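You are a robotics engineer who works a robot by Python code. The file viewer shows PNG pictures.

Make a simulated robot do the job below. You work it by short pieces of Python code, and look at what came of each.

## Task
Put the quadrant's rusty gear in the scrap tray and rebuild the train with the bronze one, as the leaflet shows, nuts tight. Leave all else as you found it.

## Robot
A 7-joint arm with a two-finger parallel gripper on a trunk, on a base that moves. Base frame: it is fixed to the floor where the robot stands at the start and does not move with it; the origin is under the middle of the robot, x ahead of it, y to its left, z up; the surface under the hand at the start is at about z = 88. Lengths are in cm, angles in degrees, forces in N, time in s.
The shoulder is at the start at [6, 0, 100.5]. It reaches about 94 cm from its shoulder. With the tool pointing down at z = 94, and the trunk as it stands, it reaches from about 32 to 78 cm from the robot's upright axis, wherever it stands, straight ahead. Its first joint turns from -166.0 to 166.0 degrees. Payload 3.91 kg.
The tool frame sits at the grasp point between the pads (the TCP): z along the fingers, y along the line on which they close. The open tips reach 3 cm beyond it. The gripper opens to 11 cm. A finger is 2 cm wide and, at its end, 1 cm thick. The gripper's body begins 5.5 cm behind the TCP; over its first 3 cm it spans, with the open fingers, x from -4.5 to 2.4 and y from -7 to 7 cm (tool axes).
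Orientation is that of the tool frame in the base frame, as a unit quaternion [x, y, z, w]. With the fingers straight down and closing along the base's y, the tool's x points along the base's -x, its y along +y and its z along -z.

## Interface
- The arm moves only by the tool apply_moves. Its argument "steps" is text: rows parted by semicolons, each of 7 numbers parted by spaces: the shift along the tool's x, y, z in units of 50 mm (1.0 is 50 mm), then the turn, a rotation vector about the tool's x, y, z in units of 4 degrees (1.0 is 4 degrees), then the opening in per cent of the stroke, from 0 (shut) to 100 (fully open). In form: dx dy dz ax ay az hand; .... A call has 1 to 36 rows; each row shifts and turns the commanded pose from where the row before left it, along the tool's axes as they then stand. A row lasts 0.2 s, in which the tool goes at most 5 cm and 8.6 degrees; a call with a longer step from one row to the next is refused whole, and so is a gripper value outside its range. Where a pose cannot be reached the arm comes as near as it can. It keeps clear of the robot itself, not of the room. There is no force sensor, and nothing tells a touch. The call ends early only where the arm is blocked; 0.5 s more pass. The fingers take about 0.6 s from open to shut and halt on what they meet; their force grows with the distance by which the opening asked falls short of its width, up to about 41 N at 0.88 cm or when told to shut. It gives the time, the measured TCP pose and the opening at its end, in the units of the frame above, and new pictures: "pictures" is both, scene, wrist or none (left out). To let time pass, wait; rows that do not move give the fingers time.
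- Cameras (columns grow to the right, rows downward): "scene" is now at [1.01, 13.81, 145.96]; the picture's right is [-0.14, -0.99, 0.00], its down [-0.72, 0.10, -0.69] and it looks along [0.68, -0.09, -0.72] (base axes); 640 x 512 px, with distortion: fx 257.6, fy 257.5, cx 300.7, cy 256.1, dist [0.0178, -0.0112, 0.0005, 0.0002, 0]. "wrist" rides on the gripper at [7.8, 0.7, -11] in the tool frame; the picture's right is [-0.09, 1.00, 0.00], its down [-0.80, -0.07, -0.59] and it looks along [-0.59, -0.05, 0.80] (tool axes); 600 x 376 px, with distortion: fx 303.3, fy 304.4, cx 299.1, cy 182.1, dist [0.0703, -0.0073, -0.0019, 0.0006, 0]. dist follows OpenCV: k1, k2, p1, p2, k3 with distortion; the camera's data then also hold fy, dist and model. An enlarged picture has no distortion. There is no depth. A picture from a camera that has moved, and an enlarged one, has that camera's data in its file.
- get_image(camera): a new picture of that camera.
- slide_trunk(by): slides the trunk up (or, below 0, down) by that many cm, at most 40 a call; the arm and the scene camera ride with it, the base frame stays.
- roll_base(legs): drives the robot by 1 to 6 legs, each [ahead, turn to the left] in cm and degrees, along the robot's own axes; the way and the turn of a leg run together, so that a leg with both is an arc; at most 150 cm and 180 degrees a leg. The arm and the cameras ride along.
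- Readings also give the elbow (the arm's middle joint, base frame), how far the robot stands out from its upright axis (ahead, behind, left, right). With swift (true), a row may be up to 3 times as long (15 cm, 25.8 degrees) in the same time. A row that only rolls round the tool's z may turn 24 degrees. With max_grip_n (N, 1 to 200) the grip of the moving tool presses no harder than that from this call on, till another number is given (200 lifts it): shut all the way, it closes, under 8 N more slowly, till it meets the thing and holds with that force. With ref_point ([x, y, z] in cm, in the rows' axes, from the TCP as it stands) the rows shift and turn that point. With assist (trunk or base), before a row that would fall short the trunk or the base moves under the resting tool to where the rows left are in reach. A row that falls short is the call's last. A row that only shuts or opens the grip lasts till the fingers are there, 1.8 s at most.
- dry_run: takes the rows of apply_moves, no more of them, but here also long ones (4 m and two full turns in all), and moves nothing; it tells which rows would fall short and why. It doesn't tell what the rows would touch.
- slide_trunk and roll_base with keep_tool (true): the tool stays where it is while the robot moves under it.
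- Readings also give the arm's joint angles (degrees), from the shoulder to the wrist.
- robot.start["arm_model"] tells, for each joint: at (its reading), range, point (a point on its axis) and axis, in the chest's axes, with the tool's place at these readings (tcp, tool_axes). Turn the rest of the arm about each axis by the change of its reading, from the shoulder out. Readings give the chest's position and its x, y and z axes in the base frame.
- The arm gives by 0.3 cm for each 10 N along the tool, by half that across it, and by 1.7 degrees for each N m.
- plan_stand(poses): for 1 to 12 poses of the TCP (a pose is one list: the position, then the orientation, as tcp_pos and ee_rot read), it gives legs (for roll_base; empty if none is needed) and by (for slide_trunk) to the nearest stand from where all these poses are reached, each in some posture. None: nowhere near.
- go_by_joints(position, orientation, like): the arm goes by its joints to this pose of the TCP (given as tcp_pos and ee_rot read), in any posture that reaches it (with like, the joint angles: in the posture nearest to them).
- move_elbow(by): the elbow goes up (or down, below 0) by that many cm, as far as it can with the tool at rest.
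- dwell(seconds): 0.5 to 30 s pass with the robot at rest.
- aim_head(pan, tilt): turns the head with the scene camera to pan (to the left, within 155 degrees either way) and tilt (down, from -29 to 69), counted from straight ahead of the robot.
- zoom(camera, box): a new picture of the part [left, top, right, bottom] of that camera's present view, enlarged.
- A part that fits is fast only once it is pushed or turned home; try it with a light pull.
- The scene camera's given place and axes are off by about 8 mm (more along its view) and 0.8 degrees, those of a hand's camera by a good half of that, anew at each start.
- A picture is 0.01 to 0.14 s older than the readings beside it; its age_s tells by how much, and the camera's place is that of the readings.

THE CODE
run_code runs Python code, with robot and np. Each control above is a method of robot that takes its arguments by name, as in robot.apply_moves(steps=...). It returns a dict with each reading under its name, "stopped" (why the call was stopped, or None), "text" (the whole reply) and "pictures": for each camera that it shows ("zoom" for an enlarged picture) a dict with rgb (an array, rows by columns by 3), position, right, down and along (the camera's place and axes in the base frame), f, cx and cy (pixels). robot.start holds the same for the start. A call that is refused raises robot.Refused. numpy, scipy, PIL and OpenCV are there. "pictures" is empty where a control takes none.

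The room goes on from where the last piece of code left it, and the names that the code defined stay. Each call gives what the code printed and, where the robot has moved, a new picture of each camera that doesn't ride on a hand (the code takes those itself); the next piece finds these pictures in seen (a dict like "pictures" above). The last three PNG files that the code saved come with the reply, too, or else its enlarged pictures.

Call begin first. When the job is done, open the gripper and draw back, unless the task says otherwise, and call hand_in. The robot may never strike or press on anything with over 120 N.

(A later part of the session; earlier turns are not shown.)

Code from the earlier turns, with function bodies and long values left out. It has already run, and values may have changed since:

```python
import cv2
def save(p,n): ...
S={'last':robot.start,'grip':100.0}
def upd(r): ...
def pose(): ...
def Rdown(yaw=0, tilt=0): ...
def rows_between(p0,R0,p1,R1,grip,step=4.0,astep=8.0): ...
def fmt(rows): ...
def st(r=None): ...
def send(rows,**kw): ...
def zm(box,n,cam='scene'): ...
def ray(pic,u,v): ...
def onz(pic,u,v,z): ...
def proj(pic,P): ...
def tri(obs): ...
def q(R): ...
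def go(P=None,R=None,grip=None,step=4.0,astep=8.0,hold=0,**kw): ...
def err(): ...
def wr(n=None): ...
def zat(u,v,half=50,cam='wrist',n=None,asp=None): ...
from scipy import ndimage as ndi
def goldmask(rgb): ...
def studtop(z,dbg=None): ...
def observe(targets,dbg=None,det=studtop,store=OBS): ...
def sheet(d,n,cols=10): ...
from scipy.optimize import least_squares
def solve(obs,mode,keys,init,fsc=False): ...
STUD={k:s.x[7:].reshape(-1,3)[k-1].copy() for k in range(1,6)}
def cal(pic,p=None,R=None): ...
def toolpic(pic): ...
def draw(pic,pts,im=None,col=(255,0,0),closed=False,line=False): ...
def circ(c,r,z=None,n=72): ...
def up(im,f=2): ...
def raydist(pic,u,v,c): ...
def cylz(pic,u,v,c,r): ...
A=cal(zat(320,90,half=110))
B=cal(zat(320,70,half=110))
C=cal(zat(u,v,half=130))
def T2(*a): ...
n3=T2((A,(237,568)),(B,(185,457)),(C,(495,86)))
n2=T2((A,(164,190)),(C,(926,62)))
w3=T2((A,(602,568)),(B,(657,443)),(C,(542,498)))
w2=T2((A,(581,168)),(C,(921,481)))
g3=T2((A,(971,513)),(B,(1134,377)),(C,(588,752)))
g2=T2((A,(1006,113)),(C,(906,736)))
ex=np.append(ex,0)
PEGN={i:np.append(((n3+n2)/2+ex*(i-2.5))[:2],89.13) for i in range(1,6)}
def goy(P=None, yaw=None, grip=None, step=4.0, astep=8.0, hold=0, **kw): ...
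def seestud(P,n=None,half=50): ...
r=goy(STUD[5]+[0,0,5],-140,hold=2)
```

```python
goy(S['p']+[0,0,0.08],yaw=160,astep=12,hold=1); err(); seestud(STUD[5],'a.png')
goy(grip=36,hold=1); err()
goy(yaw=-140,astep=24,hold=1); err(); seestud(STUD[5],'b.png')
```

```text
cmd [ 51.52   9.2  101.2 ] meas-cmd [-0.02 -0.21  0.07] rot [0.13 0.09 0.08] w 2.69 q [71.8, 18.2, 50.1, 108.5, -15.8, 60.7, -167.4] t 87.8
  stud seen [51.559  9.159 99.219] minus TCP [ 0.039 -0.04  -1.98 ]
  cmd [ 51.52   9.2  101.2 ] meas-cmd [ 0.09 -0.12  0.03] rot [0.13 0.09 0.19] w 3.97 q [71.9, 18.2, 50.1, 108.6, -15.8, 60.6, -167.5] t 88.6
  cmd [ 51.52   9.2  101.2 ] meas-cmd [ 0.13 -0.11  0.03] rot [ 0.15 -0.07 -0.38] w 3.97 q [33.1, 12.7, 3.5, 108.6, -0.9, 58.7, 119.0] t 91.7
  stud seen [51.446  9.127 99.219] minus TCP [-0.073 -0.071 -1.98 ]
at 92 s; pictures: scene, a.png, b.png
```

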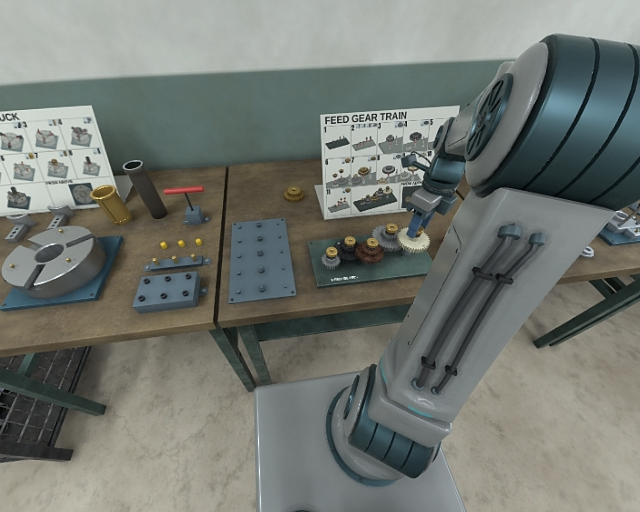

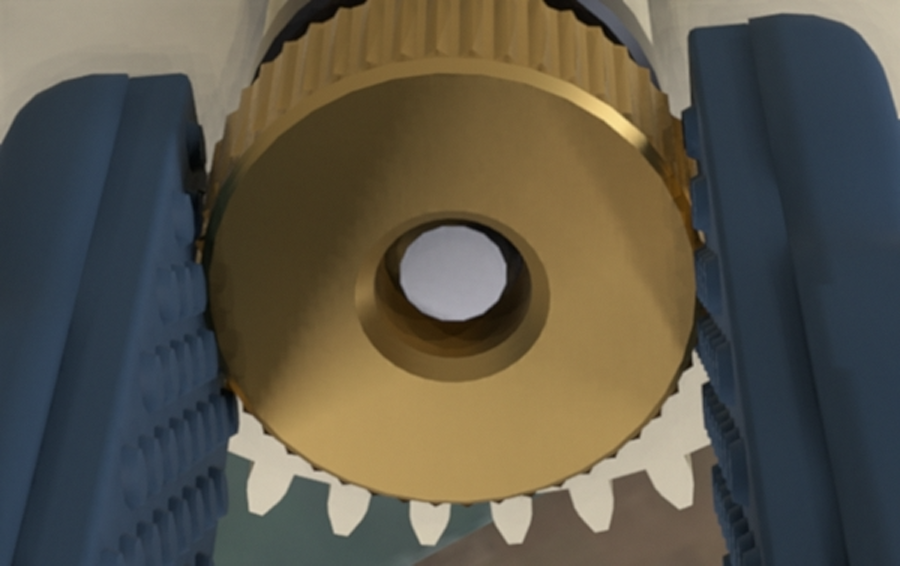

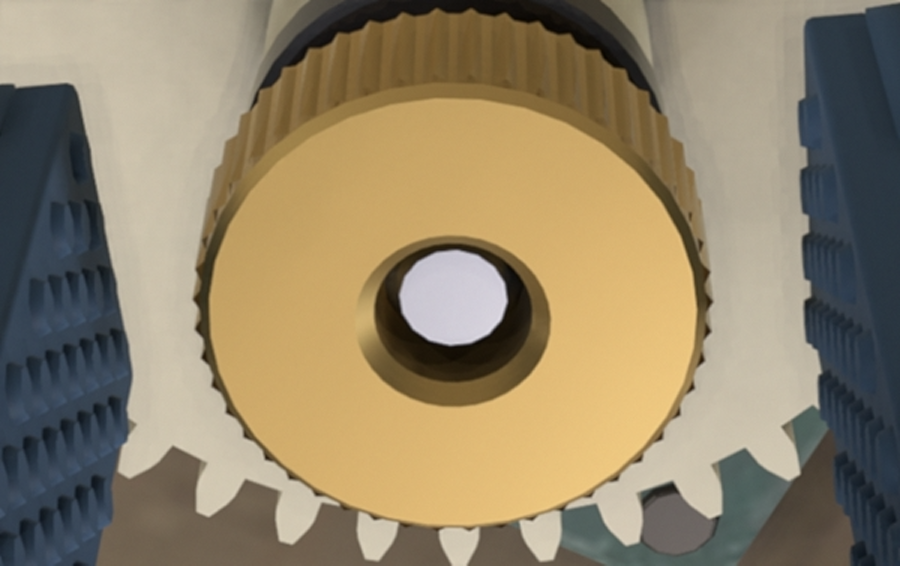

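```python
def edgepts(pic,c,r,arcs=((0,360),),win=0.12,n=90,sign=0,chan=None):
    # radial edge search around a horizontal circle; angles from the direction towards the camera
    img=cv2.GaussianBlur(pic['rgb'].astype(np.float32),(0,0),0.8)
    if chan is not None: img=(img@np.array(chan,np.float32))[...,None]
    a0=np.arctan2(*(pic['position'][:2]-c[:2])[::-1]); out=[]
    angs=np.concatenate([np.arange(a,b,360/n) for a,b in arcs]); rs=np.linspace(r-win,r+win,61)
    H,W=img.shape[:2]
    for a in np.radians(angs)+a0:
        P=np.stack([c[0]+rs*np.cos(a),c[1]+rs*np.sin(a),np.full(61,c[2])],1); uv=proj(pic,P)
        if uv.min()<1 or uv[:,0].max()>W-2 or uv[:,1].max()>H-2: continue
        pr=np.stack([ndi.map_coordinates(img[...,k],[uv[:,1],uv[:,0]],order=1) for k in range(img.shape[2])],1)
        g=ndi.gaussian_filter1d(pr,1.2,axis=0,order=1)
        m=np.linalg.norm(g,axis=1) if sign==0 else sign*g.mean(1)
        i=np.argmax(m[2:-2])+2; out.append((*uv[i],m[i]))
    return np.array(out)
def fitcirc(pic,c,r,free='xy',arcs=((0,360),),wins=(0.15,0.05),sign=0,chan=None,im=None):
    c=np.array(c,float)
    for win in wins:
        E=edgepts(pic,c,r,arcs,win,sign=sign,chan=chan)
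        D=np.array([ray(pic,u,v)[1] for u,v,_ in E]); o=pic['position']
        def unpack(x):
            cc=c.copy(); rr=r
            for k,v in zip(free,x):
                if k=='r': rr=r+v
                else: cc['xyz'.index(k)]+=v
            return cc,rr
        def res(x):
            cc,rr=unpack(x); P=o+D*((cc[2]-o[2])/D[:,2])[:,None]
            return np.linalg.norm(P[:,:2]-cc[:2],axis=1)-rr
        s=least_squares(res,np.zeros(len(free)),loss='cauchy',f_scale=0.015); c,r=unpack(s.x)
    if im is not None:
        draw(pic,circ(c,r),im,line=True)
        for u,v,_ in E: cv2.circle(im,(int(u),int(v)),1,(0,255,0),-1)
    return c,r,float(np.median(np.abs(s.fun)))
def look(P,half=55):
    w=cal(wr()); u,v=proj(w,P)[0]; return cal(zat(u,v,half=half))
def nuth(k,rise,n=None):
    c=STUD[k]+[0,0,0.16+rise]; z=look(c); im=z['rgb'].copy()
    c2,r,e=fitcirc(z,c,0.535,free='xyr',im=im,wins=(0.09,0.04))
    # height at which the seen centre lies on the stud's axis
    o=z['position']; d=c2-o; t=((STUD[k][:2]-o[:2])@d[:2])/(d[:2]@d[:2]); h=o[2]+t*d[2]-STUD[k][2]-0.16
    print('  nut rise seen %.3f (expected %.3f) r %.3f fit %.3f'%(h,rise,r,e))
    if n: up(im,1.5).save(n)
    return h
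PITCH=0.125
def unscrew(k,rise,y0=-170,y1=130):
    goy(STUD[k]+[0,0,1.9+rise],yaw=y0,astep=24)
    goy(grip=0)
    dr=PITCH*(y1-y0)/360
    goy(S['p']+[0,0,dr],yaw=y1,astep=15)
    return rise+dr
rise=0.104
nuth(5,rise)
for i in range(4):
    rise=unscrew(5,rise); err(); goy(grip=36); nuth(5,rise,'a.png')
```

```text
  nut rise seen 0.291 (expected 0.104) r 0.538 fit 0.001
  cmd [ 51.52   9.2  101.33] meas-cmd [ 0.08 -0.05 -0.03] rot [-0.1  -0.21 -0.05] w 2.66 q [66.9, 16.3, 43.4, 108.8, -12.9, 59.6, -140.1] t 97.4
  nut rise seen 0.124 (expected 0.208) r 0.515 fit 0.011
  cmd [ 51.52   9.2  101.43] meas-cmd [ 0.12 -0.15  0.11] rot [0.05 0.1  0.05] w 2.66 q [65.7, 16.0, 42.0, 108.4, -12.4, 60.3, -140.5] t 106.1
  nut rise seen 0.184 (expected 0.312) r 0.549 fit 0.018
  cmd [ 51.52   9.2  101.54] meas-cmd [ 0.13 -0.09  0.28] rot [-0.1   0.05  0.1 ] w 2.65 q [64.9, 15.5, 40.9, 108.2, -11.8, 60.4, -141.2] t 114.6
  nut rise seen 0.333 (expected 0.417) r 0.571 fit 0.015
  cmd [ 51.52   9.2  101.64] meas-cmd [ 0.24 -0.17  0.34] rot [-0.06  0.15 -0.05] w 2.64 q [65.5, 15.7, 41.8, 107.9, -12.1, 60.9, -140.8] t 123.2
  nut rise seen 0.470 (expected 0.521) r 0.563 fit 0.019
at 124 s; pictures: scene, a.png
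```

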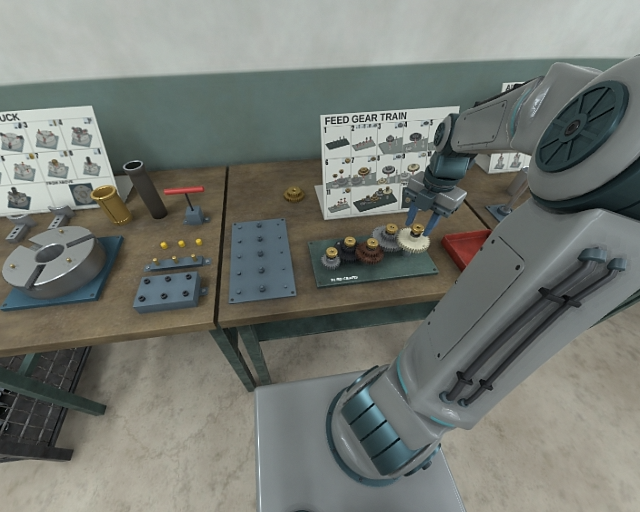

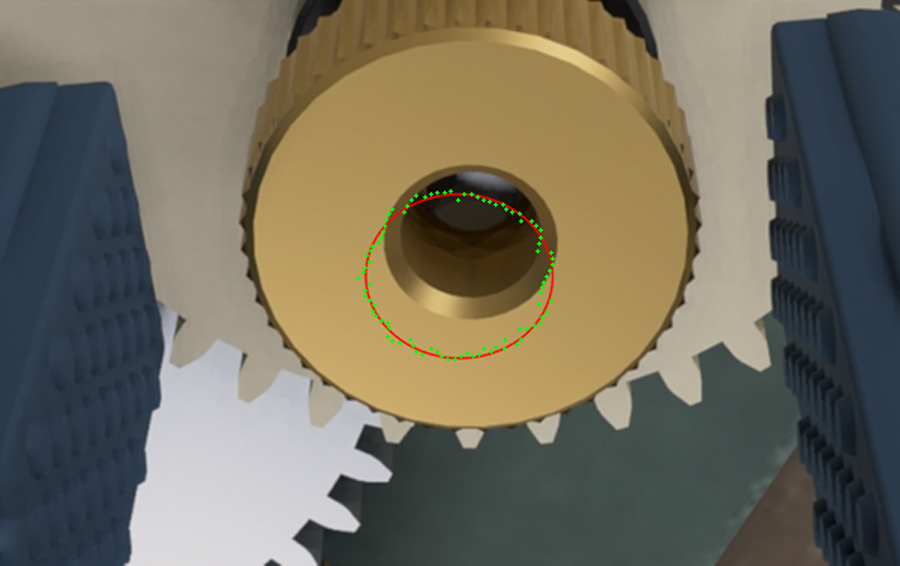

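```python
err()
def locate(keys,verbose=True,minn=2):
    w=cal(wr()); obs=[]
    for k in keys:
        u,v=proj(w,STUD[k])[0]
        if not(20<u<580 and 15<v<190): continue
        z=cal(zat(u,v)); c=studtop(z)
        if c is None or np.linalg.norm(proj(z,STUD[k])[0]-c[0])>90: continue
        obs.append((k,z,c[0]))
    A=np.zeros((3,3)); b=np.zeros(3)
    for k,z,c in obs:
        o,d=ray(z,*c); M=np.eye(3)-np.outer(d,d); A+=M; b+=M@(STUD[k]-o)
    if len(obs)<minn: print('  only',[o[0] for o in obs]); return None
    dl=np.linalg.solve(A,b)
    if verbose: print('  true-cmd',dl.round(3),'from',[o[0] for o in obs])
    return dl
goy(S['p']+[0,0,4],step=2,hold=1); err()
goy(yaw=8,astep=15,hold=2); err(); locate([1,2,3,4])
goy([52,17,107],hold=2); err(); locate([1,2,3,4]); wr('a.png');
```

```text
cmd [ 51.52   9.2  101.64] meas-cmd [0.05 0.09 0.44] rot [-0.21  0.1  -0.05] w 3.94 q [65.4, 15.6, 41.9, 107.9, -12.1, 61.0, -140.7] t 123.8
  cmd [ 51.52   9.2  105.64] meas-cmd [0.01 0.08 0.41] rot [-0.21  0.1  -0.16] w 3.94 q [66.2, 12.9, 42.3, 103.9, -9.6, 66.8, -142.8] t 124.6
  cmd [ 51.52   9.2  105.64] meas-cmd [0.08 0.09 0.38] rot [-0.11 -0.01 -0.2 ] w 3.94 q [50.3, 10.8, 23.2, 103.9, -4.5, 66.1, -25.5] t 126.9
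  true-cmd [0.131 0.086 0.397] from [2, 3, 4]
  cmd [ 52.  17. 107.] meas-cmd [ 0.08 -0.11  0.33] rot [ 0.01 -0.11  0.02] w 3.94 q [43.8, 7.5, 26.2, 105.7, -3.6, 67.5, -16.4] t 128.0
  true-cmd [0.081 0.039 0.399] from [1, 2, 3, 4]
at 128 s; pictures: scene, a.png
```

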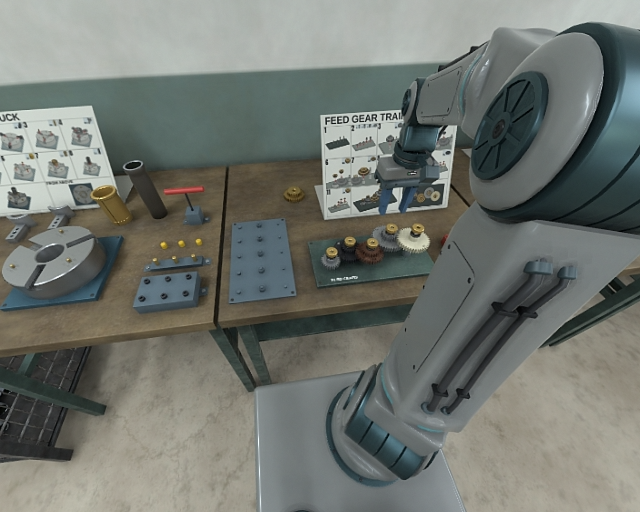

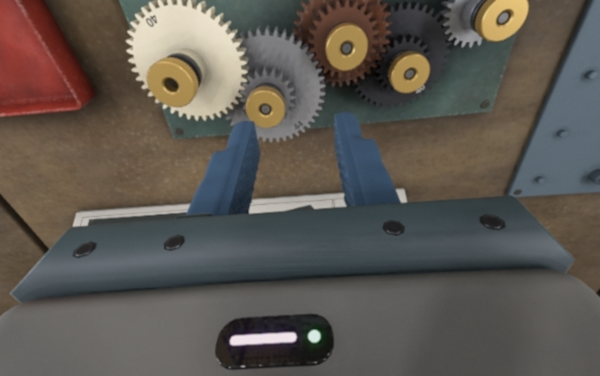

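```python
S['p']=S['p']+np.array([0.081,0.039,0.399])
locate([1,2,3,4])
c=STUD[5]+[0,0,0.16+0.52]; z=look(c); im=z['rgb'].copy()
for h in (0.16+0.52,0.16+0.92):
    draw(z,circ(STUD[5]+[0,0,h],0.535),im,line=True,col=(255,0,0) if h<0.8 else (0,0,255)); draw(z,circ(STUD[5]+[0,0,h],1.35),im,line=True,col=(255,0,0) if h<0.8 else (0,0,255))
up(im).save('a.png')
z=zat(413,236,half=25,cam='scene'); save(z,'b.png')
```

```text
true-cmd [ 0.    -0.001  0.001] from [1, 2, 3, 4]
at 128 s; pictures: a.png, b.png
```

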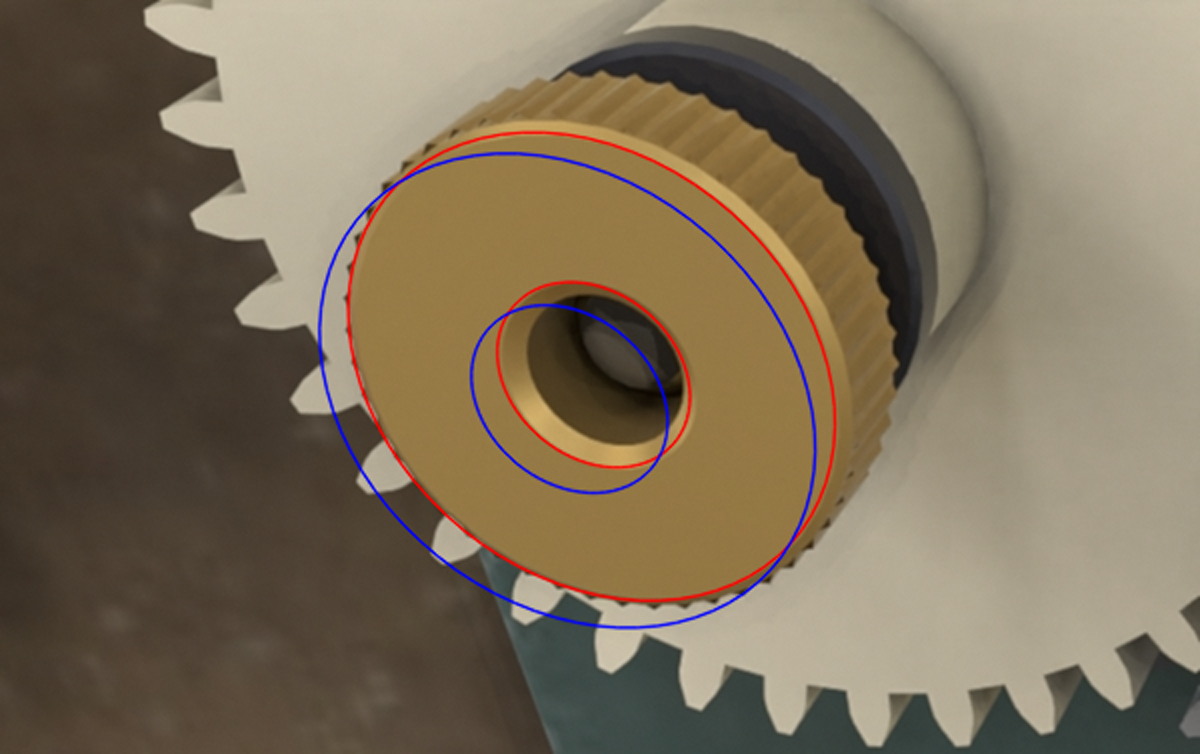

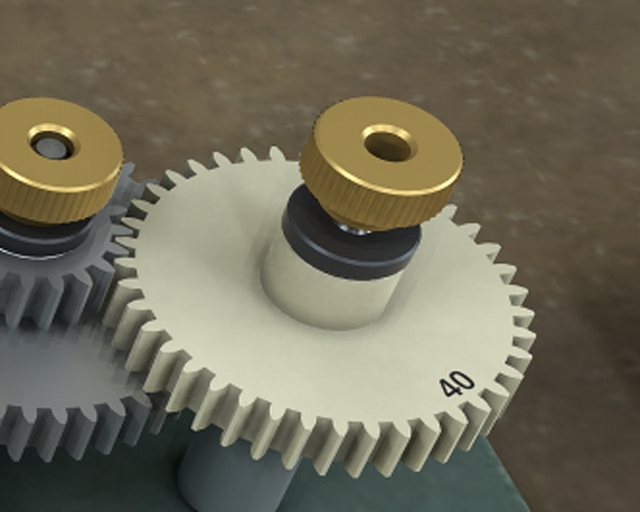

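```python
def cyc(a1,a2,grips=False,hold=0):
    goy(yaw=-170,astep=a1,hold=hold)
    if grips: goy(grip=0)
    goy(S['p']+[0,0,0.1],yaw=130,astep=a2,hold=hold)
    if grips: goy(grip=36)
    goy(S['p']-[0,0,0.1],yaw=8,astep=8,hold=2); err(); locate([1,2,3,4])
cyc(24,15); cyc(24,15); cyc(24,15,True); cyc(8,8)
```

```text
cmd [ 52.08  17.04 107.4 ] meas-cmd [ 0.04 -0.1   0.15] rot [-0.35  0.09 -0.2 ] w 3.94 q [43.6, 7.6, 26.1, 105.5, -3.8, 67.8, -15.9] t 138.2
  true-cmd [ 0.01  -0.018  0.068] from [1, 2, 3, 4]
  cmd [ 52.08  17.04 107.4 ] meas-cmd [-0.13 -0.08 -0.02] rot [-0.23 -0.02 -0.09] w 3.94 q [43.3, 7.4, 25.8, 105.5, -3.7, 67.7, -16.2] t 148.5
  true-cmd [ 0.    -0.002  0.044] from [1, 2, 3, 4]
  cmd [ 52.08  17.04 107.4 ] meas-cmd [ 0.05 -0.07  0.15] rot [0.   0.   0.26] w 4.0 q [43.2, 7.5, 25.6, 105.4, -3.5, 67.9, -16.5] t 159.8
  true-cmd [-0.024  0.016  0.145] from [1, 2, 3, 4]
  cmd [ 52.08  17.04 107.4 ] meas-cmd [ 0.01 -0.11 -0.02] rot [-0.11 -0.01 -0.2 ] w 4.0 q [43.5, 7.4, 25.9, 105.8, -3.6, 67.5, -16.2] t 176.8
  true-cmd [ 0.004  0.011 -0.035] from [1, 2, 3, 4]
at 177 s; pictures: scene, 315_zoom.png, 316_zoom.png, 317_zoom.png
```

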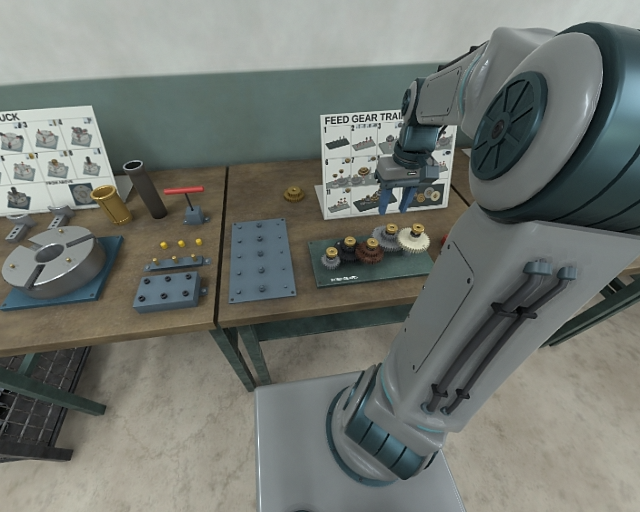

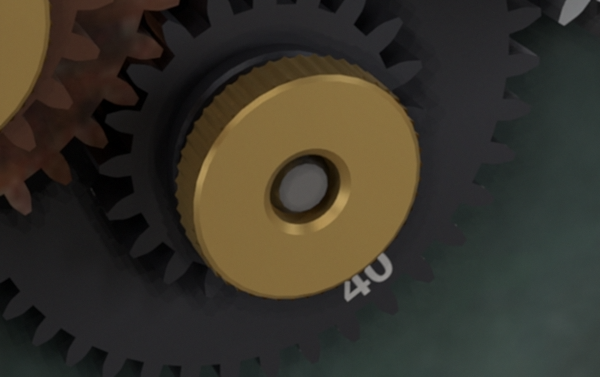

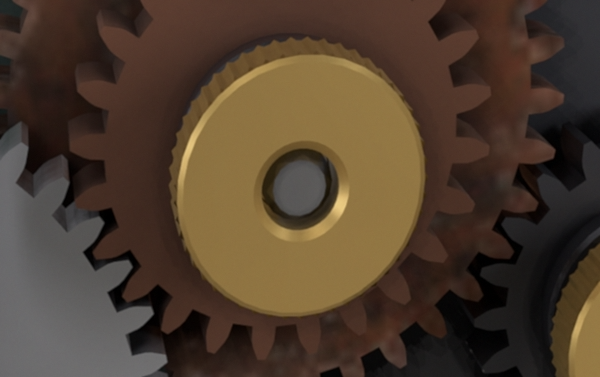

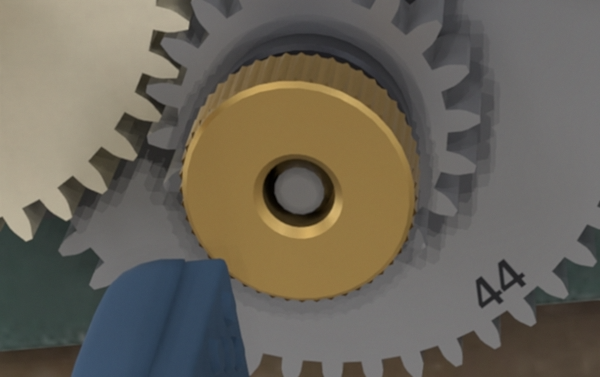

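```python
def ringpts(pic,c,r,arcs,n=120):
    a0=np.arctan2(*(pic['position'][:2]-c[:2])[::-1])
    a=np.radians(np.concatenate([np.arange(p,q,360/n) for p,q in arcs]))+a0
    return np.stack([c[0]+r*np.cos(a),c[1]+r*np.sin(a),np.full(len(a),c[2])],1),a
FULL=((0,360),)
def fitmodel(pic,c,rings,search=60,free='xyz',wins=(0.06,0.03,0.025),im=None,cap=12.0,mask=None):
    c=np.array(c,float); img=cv2.GaussianBlur(pic['rgb'].astype(np.float32),(0,0),1.5)
    gx=cv2.Sobel(img,cv2.CV_32F,1,0)/8; gy=cv2.Sobel(img,cv2.CV_32F,0,1)/8; H,W=img.shape[:2]
    if search:
        U=[];N=[]
        for r,dz,arcs in rings:
            P,a=ringpts(pic,c+[0,0,dz],r,arcs,60); uv=proj(pic,P)
            t=proj(pic,P+0.01*np.stack([-np.sin(a),np.cos(a),0*a],1))-uv; t/=np.linalg.norm(t,axis=1)[:,None]
            U.append(uv); N.append(np.stack([t[:,1],-t[:,0]],1))
        U=np.round(np.vstack(U)).astype(int); N=np.vstack(N); sr=search
        px=np.pad(gx,((sr+400,)*2,(sr+400,)*2,(0,0))); py=np.pad(gy,((sr+400,)*2,(sr+400,)*2,(0,0))); acc=np.zeros((2*sr+1,)*2)
        for (u,v),nn in zip(U,N):
            if not(-400<u<W+400 and -400<v<H+400): continue
            sl=(slice(v+400,v+400+2*sr+1),slice(u+400,u+400+2*sr+1))
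            g=np.linalg.norm(px[sl]*nn[0]+py[sl]*nn[1],axis=2); h=np.linalg.norm(px[sl]*nn[1]-py[sl]*nn[0],axis=2)
            acc+=np.sqrt(np.clip(g-h,0,cap))
        j,i=np.unravel_index(np.argmax(ndi.gaussian_filter(acc,1.0)),acc.shape)
        u,v=proj(pic,c)[0]; c=onz(pic,u+i-sr,v+j-sr,c[2])
    o=pic['position']
    for win in wins:
        EE=[edgepts(pic,c+[0,0,dz],r,arcs,win) for r,dz,arcs in rings]
        EE=[E[E[:,2]>0.15*np.median(E[:,2])] if len(E) else np.zeros((0,3)) for E in EE]
        DD=[np.array([ray(pic,u,v)[1] for u,v,_ in E]).reshape(-1,3) for E in EE]
        def unpack(x):
            cc=c.copy()
            for k,v in zip(free,x): cc['xyz'.index(k)]+=v
            return cc
        def res(x,split=False):
            cc=unpack(x); out=[]
            for (r,dz,_),D in zip(rings,DD):
                P=o+D*((cc[2]+dz-o[2])/D[:,2])[:,None]; out.append(np.linalg.norm(P[:,:2]-cc[:2],axis=1)-r)
            return out if split else np.concatenate(out)
        s=least_squares(res,np.zeros(len(free)),loss='cauchy',f_scale=0.008); rr=res(s.x,True); c=unpack(s.x)
    if im is not None:
        for (r,dz,arcs),E in zip(rings,EE):
            draw(pic,circ(c+[0,0,dz],r),im,line=True)
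            for u,v,_ in E: cv2.circle(im,(int(round(u)),int(round(v))),1,(0,255,0),-1)
    return c,float(np.median(np.abs(s.fun))),[round(float(np.median(x)),4) if len(x) else None for x in rr]
S['p']=S['p']+locate([1,2,3,4])
NUT=[(1.35,0,((-80,80),)),(0.535,0,FULL),(0.41,-0.13,((100,260),))]
ims=[]
for k in (2,3,4):
    c=STUD[k]+[0,0,0.16]; z=look(c); im=z['rgb'].copy()
    print(k,[ (np.round(x[0]-c,3),round(x[1],4),x[2]) for x in [fitmodel(z,c,NUT,free='xy',im=im)]])
    for r,dz,arcs in ((1.35,0,((-100,100),)),(0.535,0,FULL),(0.41,-0.13,((100,260),)),(1.43,-0.07,((110,250),))):
        print('   ',r,fitcirc(z,c+[0,0,dz],r,free='r',arcs=arcs,wins=(0.05,0.03))[1:])
    ims.append(im)
for im,n in zip(ims,'abc'): up(im,1.5).save(n+'.png')
```

```text
true-cmd [ 0.004  0.011 -0.035] from [1, 2, 3, 4]
2 [(array([0.005, 0.019, 0.   ]), 0.0074, [-0.0048, 0.0039, 0.0213])]
    1.35 (np.float64(1.412814168373571), 0.00550000000000217)
    0.535 (np.float64(0.5387600551150555), 0.009934605289915077)
    0.41 (np.float64(0.45362786979251474), 0.005469164611687755)
    1.43 (np.float64(1.4070969016327957), 0.007018739216697822)
3 [(array([0.03, 0.  , 0.  ]), 0.0072, [-0.0035, 0.0046, 0.0216])]
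    1.35 (np.float64(1.4001430847915064), 0.011711587451266436)
    0.535 (np.float64(0.5380471027118903), 0.017013363828694505)
    0.41 (np.float64(0.45618223535293556), 0.008599322021459854)
    1.43 (np.float64(1.41944503121593), 0.00804624083452743)
4 [(array([0.051, 0.002, 0.   ]), 0.0077, [-0.0054, 0.0045, 0.0219])]
    1.35 (np.float64(1.3851892819133964), 0.008999999999998232)
    0.535 (np.float64(0.5465428639892965), 0.017040383044577112)
    0.41 (np.float64(0.47401445560218525), 0.006872477546074118)
    1.43 (np.float64(1.417518640758912), 0.008313565725764027)
at 177 s; pictures: a.png, b.png, c.png
```

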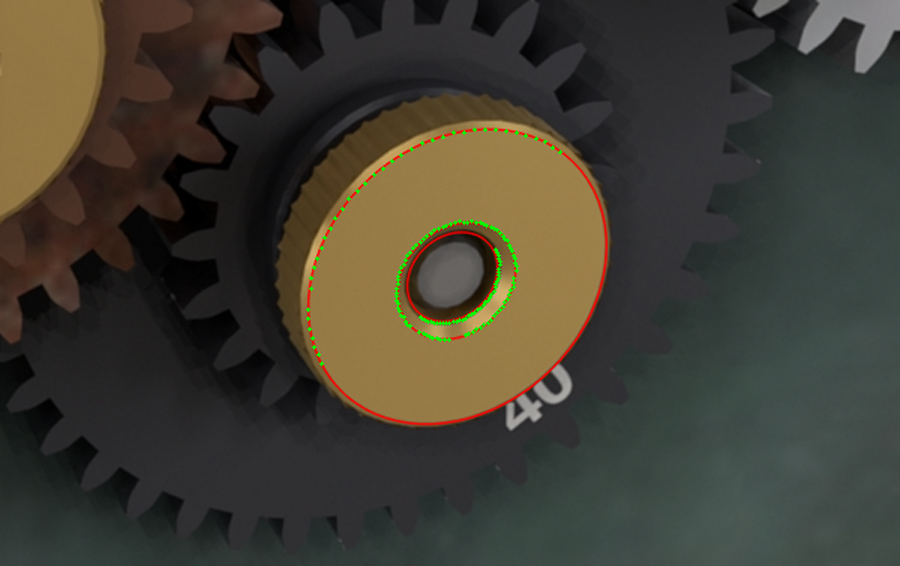

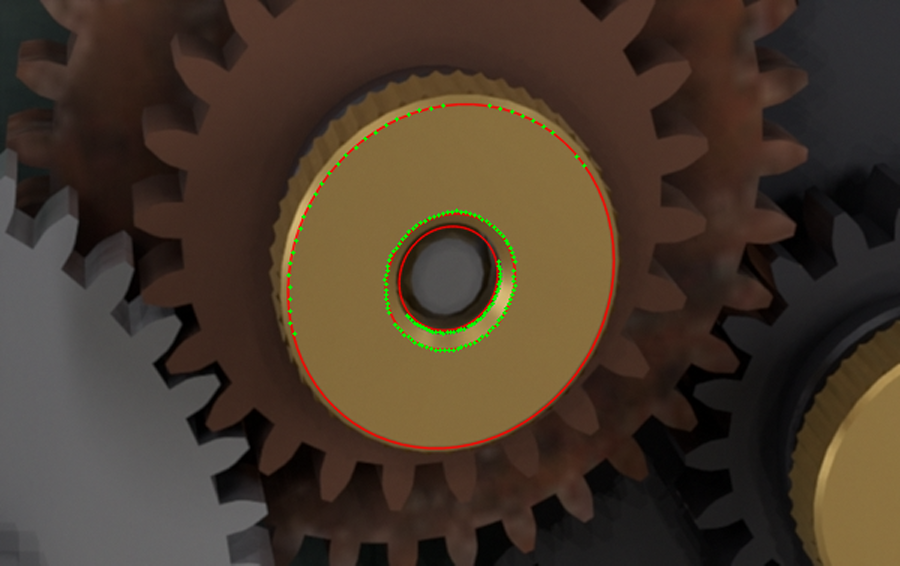

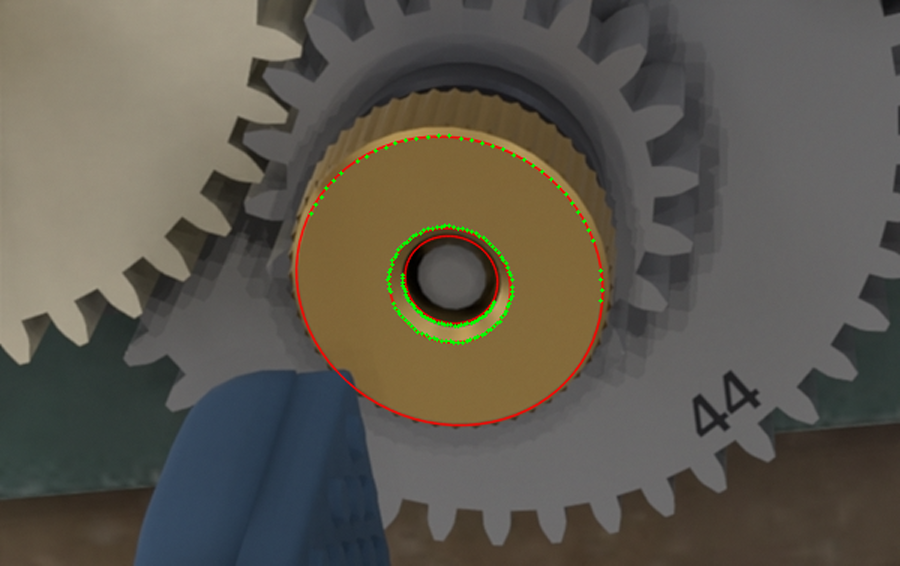

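```python
NT=0.2
NUT=[(1.34,0,((-80,80),)),(0.54,0,FULL),(0.42,-0.12,((100,260),)),(1.41,-0.06,((130,230),))]
for k,rs in ((2,0),(3,0),(4,0),(5,0.52)):
    c=STUD[k]+[0,0,NT+rs]; z=look(c); im=z['rgb'].copy()
    for fr in ('xy','xyz'):
        x=fitmodel(z,c,NUT,free=fr,im=im); print(k,fr,np.round(x[0]-c,3),round(x[1],4),x[2])
up(im,1.5).save('a.png')
```

```text
2 xy [-0.009  0.001  0.   ] 0.0051 [-0.0001, -0.0017, 0.0192, -0.0207]
2 xyz [ 0.005  0.018 -0.049] 0.0045 [0.0023, -0.0009, 0.0203, -0.0178]
3 xy [ 0.015 -0.009  0.   ] 0.0035 [-0.0016, -0.0011, 0.0173, -0.014]
3 xyz [ 0.032  0.003 -0.082] 0.0033 [0.0016, 0.0008, 0.0208, -0.0067]
4 xy [0.03  0.009 0.   ] 0.0041 [-0.0009, -0.0009, 0.0168, -0.0199]
4 xyz [ 0.046  0.005 -0.039] 0.0029 [0.0007, -0.0008, 0.018, -0.0182]
5 xy [0.04  0.055 0.   ] 0.005 [-0.0037, -0.0017, 0.0191, -0.0158]
5 xyz [ 0.066  0.027 -0.073] 0.0033 [0.0001, -0.0, 0.0218, -0.0089]
at 177 s; pictures: a.png
```

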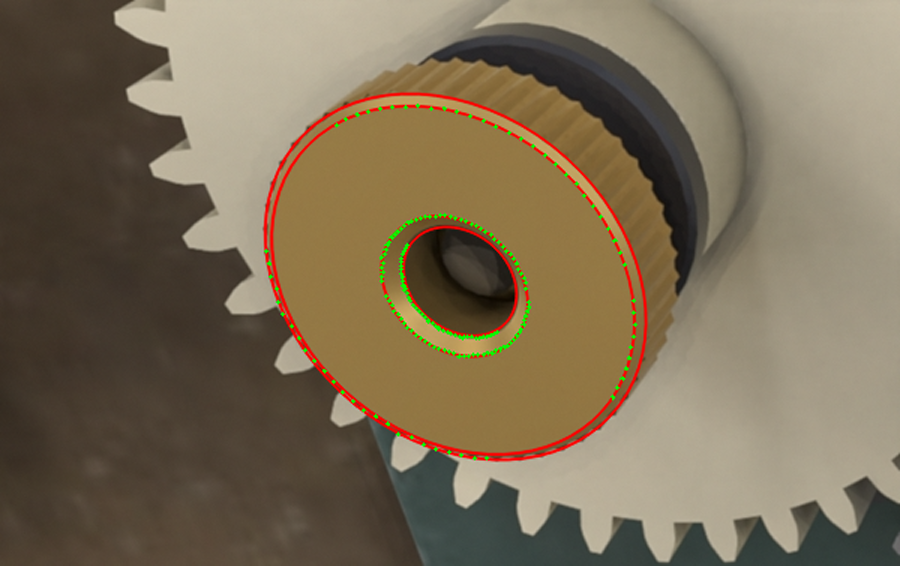

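```python
NUT=[(1.342,0,((-80,80),)),(0.54,0,FULL),(0.44,-0.12,((100,260),)),(1.398,-0.06,((130,230),))]
def syncnut(k,rise,n=None):
    c=STUD[k]+[0,0,NT+rise]; z=look(c); im=z['rgb'].copy()
    x=fitmodel(z,c,NUT,free='xyz',im=im); d=c-x[0]
    if n: up(im,1.5).save(n)
    print('  sync',d.round(3),'fit %.4f'%x[1],end='')
    assert x[1]<0.009 and np.linalg.norm(d)<0.6
    S['p']=S['p']+d; return d
def bg(): return robot.zoom(camera='wrist',box=[200,0,400,125])['pictures']['zoom']['rgb']
def shift(a,b):
    a=cv2.cvtColor(a,cv2.COLOR_RGB2GRAY)[:230]; b=cv2.cvtColor(b,cv2.COLOR_RGB2GRAY)[:230]
    p=cv2.goodFeaturesToTrack(a,80,0.03,8); q,ok,_=cv2.calcOpticalFlowPyrLK(a,b,p,None,winSize=(21,21),maxLevel=2)
    return np.median(np.linalg.norm((q-p)[ok[:,0]==1][:,0],axis=1))
def pull(h=0.35):
    a=bg(); z0=S['last']['tcp_pos'][2]
    goy(S['p']+[0,0,h],hold=2); b=bg(); sh=shift(a,b)
    print('  pull: dz %.2f shift %.1f px'%(S['last']['tcp_pos'][2]-z0,sh),end=''); return sh
def unscrew(k,rise,y0=-170,y1=130,test=True):
    goy(STUD[k]+[0,0,1.9+rise],yaw=y0,astep=20,hold=1)
    syncnut(k,rise); goy(STUD[k]+[0,0,1.9+rise],hold=1)
    goy(grip=0); dr=PITCH*(y1-y0)/360
    goy(S['p']+[0,0,dr],yaw=y1,astep=12,hold=1); rise+=dr
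    print('  rise %.2f w %.2f'%(rise,S['last']['gripper_width']),end='')
    sh=pull() if test else 0
    print()
    return rise,sh
goy(STUD[5]+[0,0,6],yaw=-170,astep=15,grip=36)
rise=0.52
rise,sh=unscrew(5,rise); err(); wr('a.png');
```

```text
Traceback (most recent call last):
  File "code34", line 28, in <module>
    goy(STUD[5]+[0,0,6],yaw=-170,astep=15,grip=36)
    ~~~^^^^^^^^^^^^^^^^^^^^^^^^^^^^^^^^^^^^^^^^^^^
  File "code25", line 16, in goy
    r=send(rows,**kw); S['p']=P.copy(); S['yaw']=yaw; S['R']=Rdown(yaw)
  File "code2", line 31, in send
    r=upd(robot.apply_moves(steps=fmt(rows[i:i+36]),**kw))
          ~~~~~~~~~~~~~~~~~^^^^^^^^^^^^^^^^^^^^^^^^^^^^^^
Refused: row 1 steps farther than a row can; nothing moved
at 177 s; pictures: scene
```

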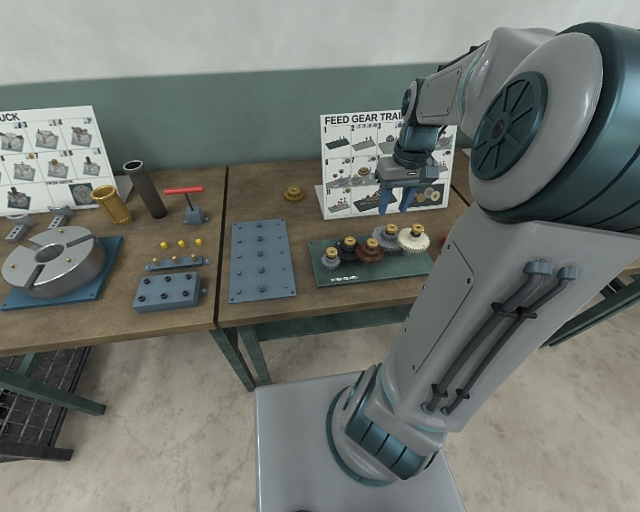

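```python
def unscrew(k,rise,y0=-170,y1=130,test=True):
    if np.linalg.norm(S['p']-(STUD[k]+[0,0,1.9+rise]))>0.02: goy(STUD[k]+[0,0,1.9+rise],step=1.5)
    goy(yaw=y0,astep=20,hold=1)
    syncnut(k,rise); goy(STUD[k]+[0,0,1.9+rise],hold=1)
    goy(grip=0); dr=PITCH*(y1-y0)/360
    goy(S['p']+[0,0,dr],yaw=y1,astep=12,hold=1); rise+=dr
    print('  rise %.2f w %.2f'%(rise,S['last']['gripper_width']),end='')
    sh=pull() if test else 0
    print()
    return rise,sh
goy(STUD[5]+[0,0,6],grip=36); goy(yaw=-170,astep=20)
rise=0.52
rise,sh=unscrew(5,rise); err(); wr('a.png');
```

```text
sync [ 0.049 -0.023  0.04 ] fit 0.0024  rise 0.62 w 2.66  pull: dz 0.37 shift 4.2 px
  cmd [ 51.52   9.2  102.09] meas-cmd [-0.05  0.01 -0.13] rot [ 0.15  0.06 -0.05] w 2.66 q [72.4, 17.6, 50.5, 108.2, -15.3, 61.3, -137.7] t 188.8
at 189 s; pictures: scene, a.png
```

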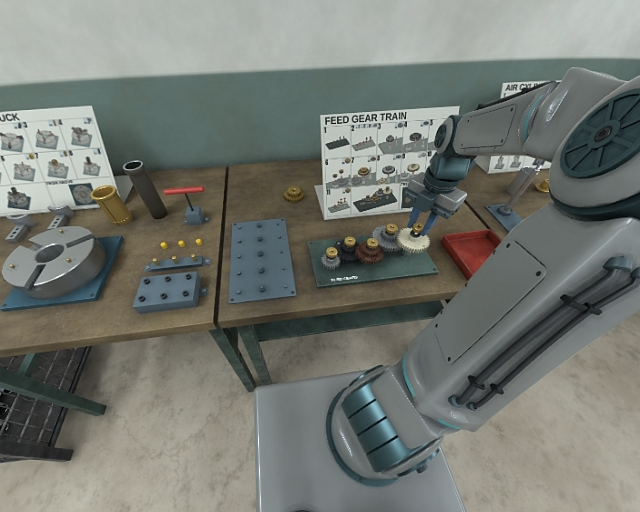

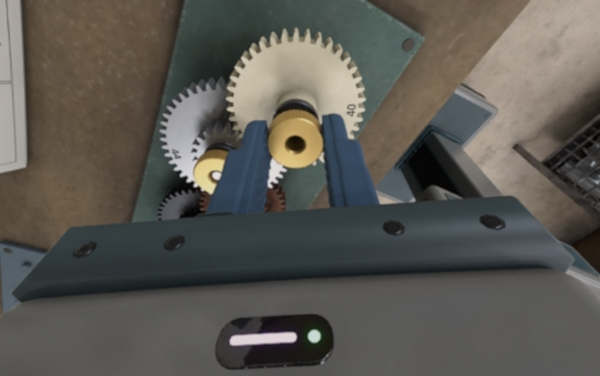

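```python
def innut(n=None):
    c=S['p']-[0,0,1.9-NT]; z=look(c); im=z['rgb'].copy()
    x=fitmodel(z,c,NUT,free='xyz',im=im)
    if n: up(im,1.5).save(n)
    t=S['R'].inv().apply(x[0]-S['p']); print('  nut top in tool',t.round(3),'fit %.4f'%x[1]); return t
innut('a.png')
z=zat(415,234,half=25,cam='scene'); save(z,'b.png')
```

```text
nut top in tool [0.053 0.013 1.736] fit 0.0024
at 189 s; pictures: a.png, b.png
```

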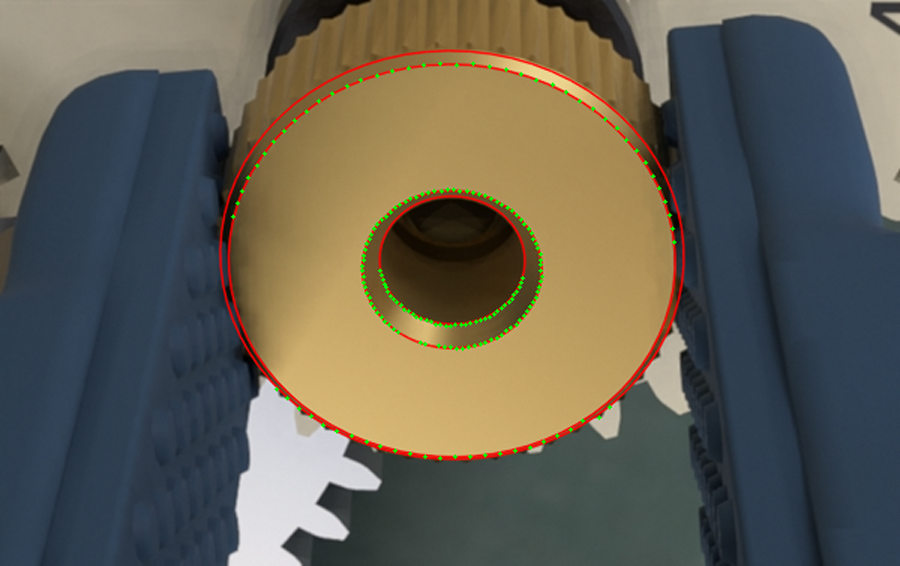

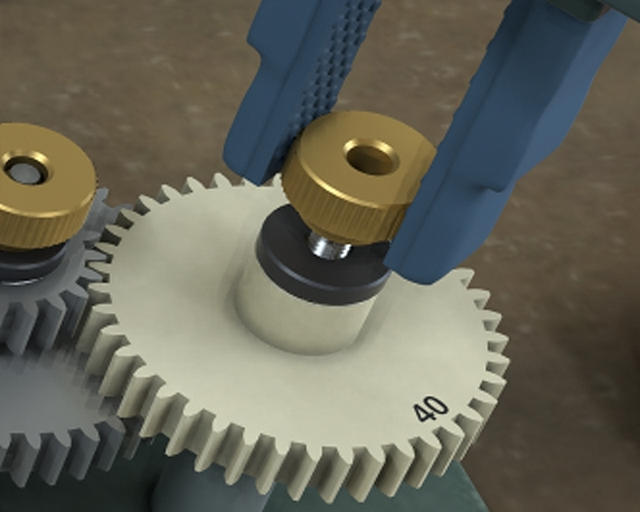

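```python
goy(S['p']+[0,0,0.5],step=0.25,hold=1); err(); innut()
goy(S['p']+[0,0,2.5],step=0.5,hold=1); err(); t5=innut()
wr('a.png'); z=zat(415,230,half=30,cam='scene'); save(z,'b.png')
```

```text
cmd [ 51.52   9.2  102.59] meas-cmd [ 0.08  0.   -0.06] rot [ 0.15  0.06 -0.05] w 2.66 q [72.6, 17.1, 50.6, 107.7, -14.9, 62.0, -138.1] t 189.6
  nut top in tool [0.053 0.012 1.735] fit 0.0025
  cmd [ 51.52   9.2  105.09] meas-cmd [ 0.05 -0.14 -0.13] rot [-0.   -0.   -0.05] w 2.66 q [73.4, 15.3, 51.2, 105.2, -13.0, 65.7, -139.8] t 190.8
  nut top in tool [0.042 0.011 1.758] fit 0.0025
at 191 s; pictures: scene, a.png, b.png
```

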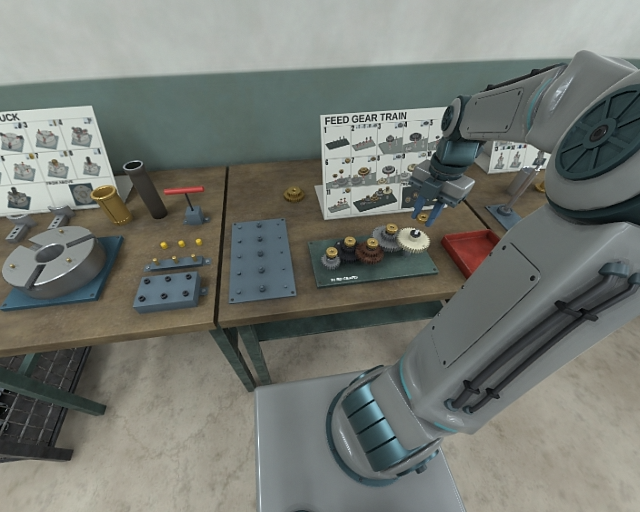

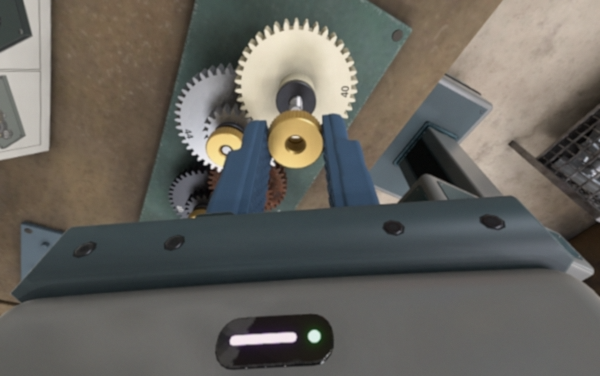

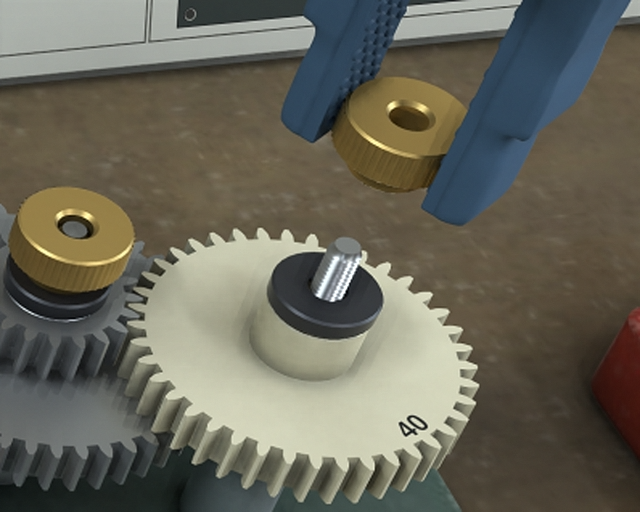

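```python
goy(S['p']+[0,0,3]); goy(yaw=8,astep=15)
goy([48,40,108]); goy(PEGN[2]+[0,0,8],hold=2); err()
PIN=[(0.32,0,FULL)]
def seepeg(P,rings,n=None,search=40,free='xy',half=50):
    z=look(P,half); im=z['rgb'].copy(); x=fitmodel(z,P,rings,search=search,free=free,im=im,wins=(0.05,0.03))
    if n: up(im,1.5).save(n)
    print('  seen-expected',(x[0]-P).round(3),'fit %.4f'%x[1],x[2]); return x[0]
seepeg(PEGN[2],PIN,'a.png'); wr('b.png');
```

```text
cmd [47.12 43.45 97.13] meas-cmd [ 0.13 -0.04 -0.04] rot [ 0.02 -0.23  0.15] w 2.66 q [26.1, 16.4, 50.9, 118.7, -16.2, 51.9, 33.6] t 197.8
  seen-expected [0.004 0.036 0.   ] fit 0.0147 [0.0104]
at 198 s; pictures: scene, a.png, b.png
```

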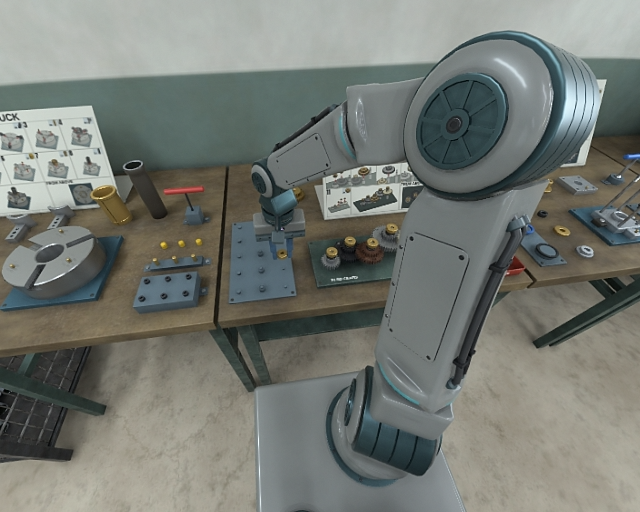

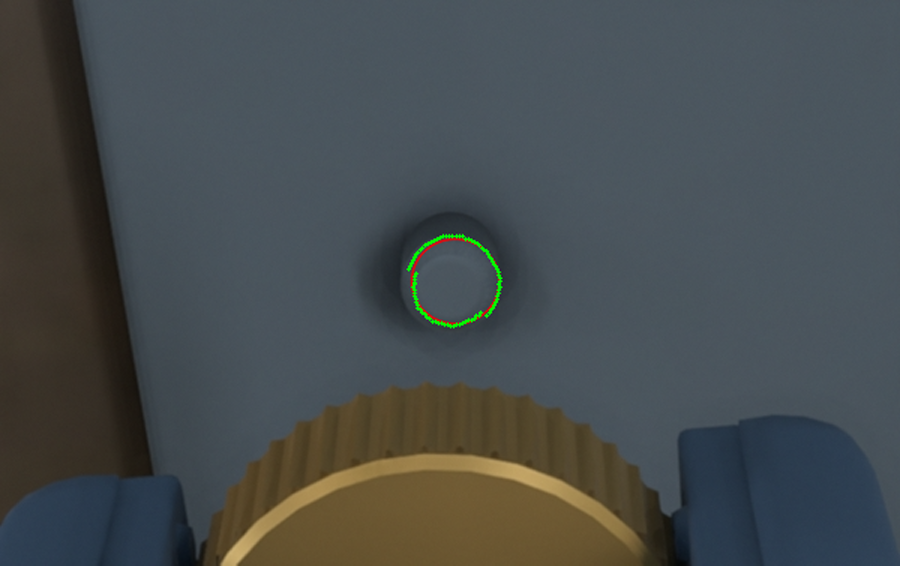

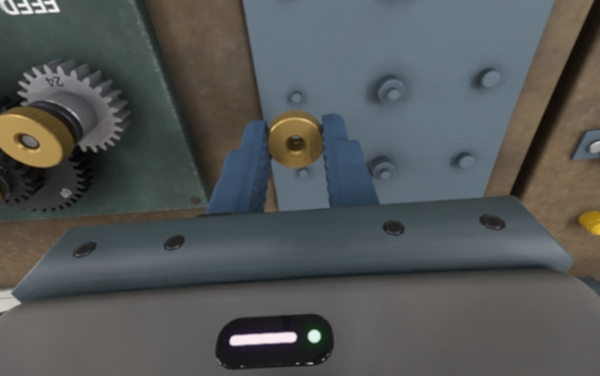

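```python
PLATE=88.63
t=innut(); P=PEGN[2]+[0.004,0.02,0]; tgt=P-S['R'].apply([t[0],t[1],0]); tgt[2]=PLATE+t[2]+1.6
goy(tgt+[0,0,1.2],step=1.5,hold=1); err()
goy(tgt,step=0.3,hold=1); err(); innut()
goy(grip=30); goy(grip=38,hold=1); innut('a.png'); err()
PARK={'n5':(S['p'].copy())}
goy(S['p']+[0,0,5],step=1.5); 
z=look(P,60); save(z,'b.png'); print(fitmodel(z,np.append(P[:2],PLATE+1.6),NUT))
```

```text
nut top in tool [0.058 0.014 1.718] fit 0.0025
  cmd [47.18 43.47 93.15] meas-cmd [ 0.1  -0.1  -0.09] rot [ 0.01 -0.11  0.15] w 2.66 q [22.6, 20.6, 47.4, 121.4, -21.1, 46.2, 37.7] t 199.0
  cmd [47.18 43.47 91.95] meas-cmd [ 0.09 -0.12 -0.1 ] rot [ 0.12 -0.11  0.15] w 2.66 q [22.8, 22.3, 47.9, 122.0, -23.4, 45.0, 39.8] t 200.1
  nut top in tool [0.053 0.014 1.727] fit 0.0022
  nut top in tool [0.056 0.013 1.616] fit 0.0024
  cmd [47.18 43.47 91.95] meas-cmd [ 0.09 -0.01 -0.03] rot [ 0.12 -0.11  0.15] w 4.14 q [22.6, 22.4, 47.8, 122.0, -23.5, 44.9, 39.9] t 201.9
(array([47.14357054, 43.46424697, 90.28510337]), 0.0025140667868353006, [-0.0006, 0.0009, 0.0026, -0.0056])
at 203 s; pictures: scene, a.png, b.png
```

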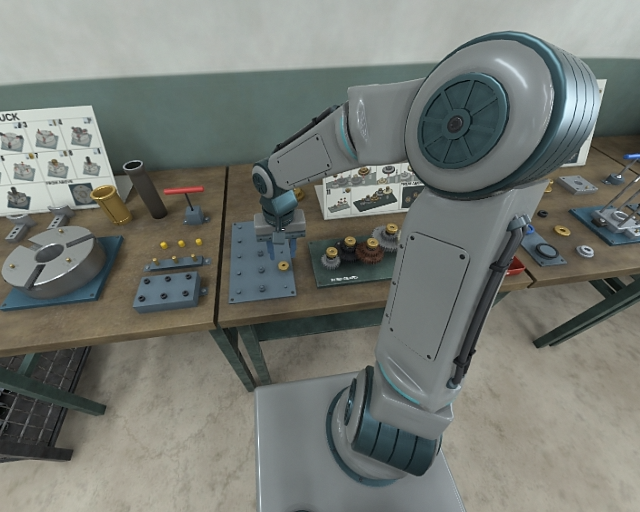

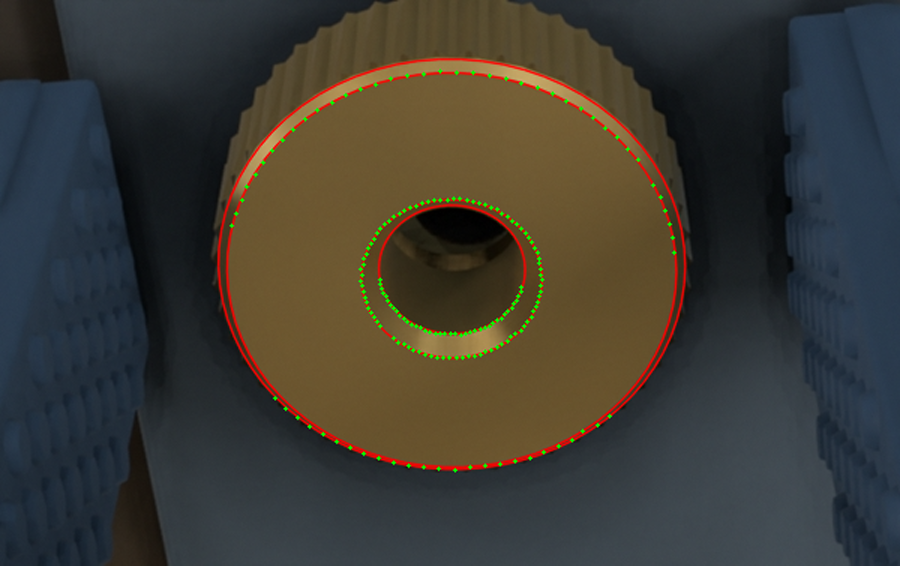

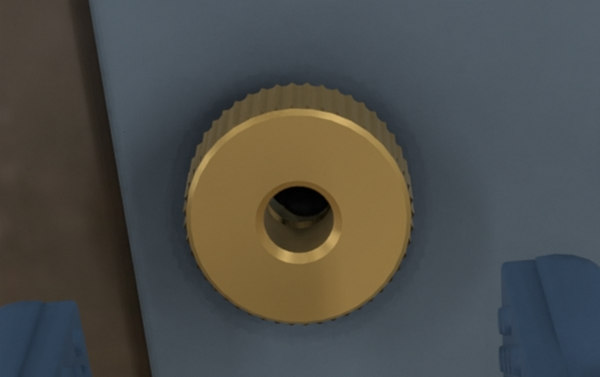

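```python
PLATE=88.69
goy(S['p']+[0,0,10]); goy([52,17,107],hold=2); S['p']=S['p']+locate([1,2,3,4])
goy(STUD[4]+[0,0,6],grip=36); goy(yaw=-170,astep=20)
rise=0
for i in range(4):
    rise,sh=unscrew(4,rise,test=(i==3))
    if i<3: goy(grip=36)
err(); innut('a.png')
```

```text
true-cmd [-0.008  0.049 -0.102] from [1, 2, 3, 4]
  sync [-0.013 -0.035  0.003] fit 0.0026  rise 0.10 w 2.68
  sync [-0.002 -0.075 -0.121] fit 0.0026  rise 0.21 w 2.67
  sync [ 0.062  0.016 -0.08 ] fit 0.0026  rise 0.31 w 2.65
  sync [-0.042  0.005 -0.112] fit 0.0033  rise 0.42 w 2.67  pull: dz 0.00 shift 0.4 px
  cmd [ 53.6   14.84 100.48] meas-cmd [ 0.05 -0.16 -0.37] rot [ 0.06 -0.15 -0.05] w 2.67 q [77.2, 28.9, 70.9, 109.4, -30.4, 63.7, -116.3] t 249.6
  nut top in tool [0.011 0.011 1.751] fit 0.0024
at 250 s; pictures: scene, a.png
```

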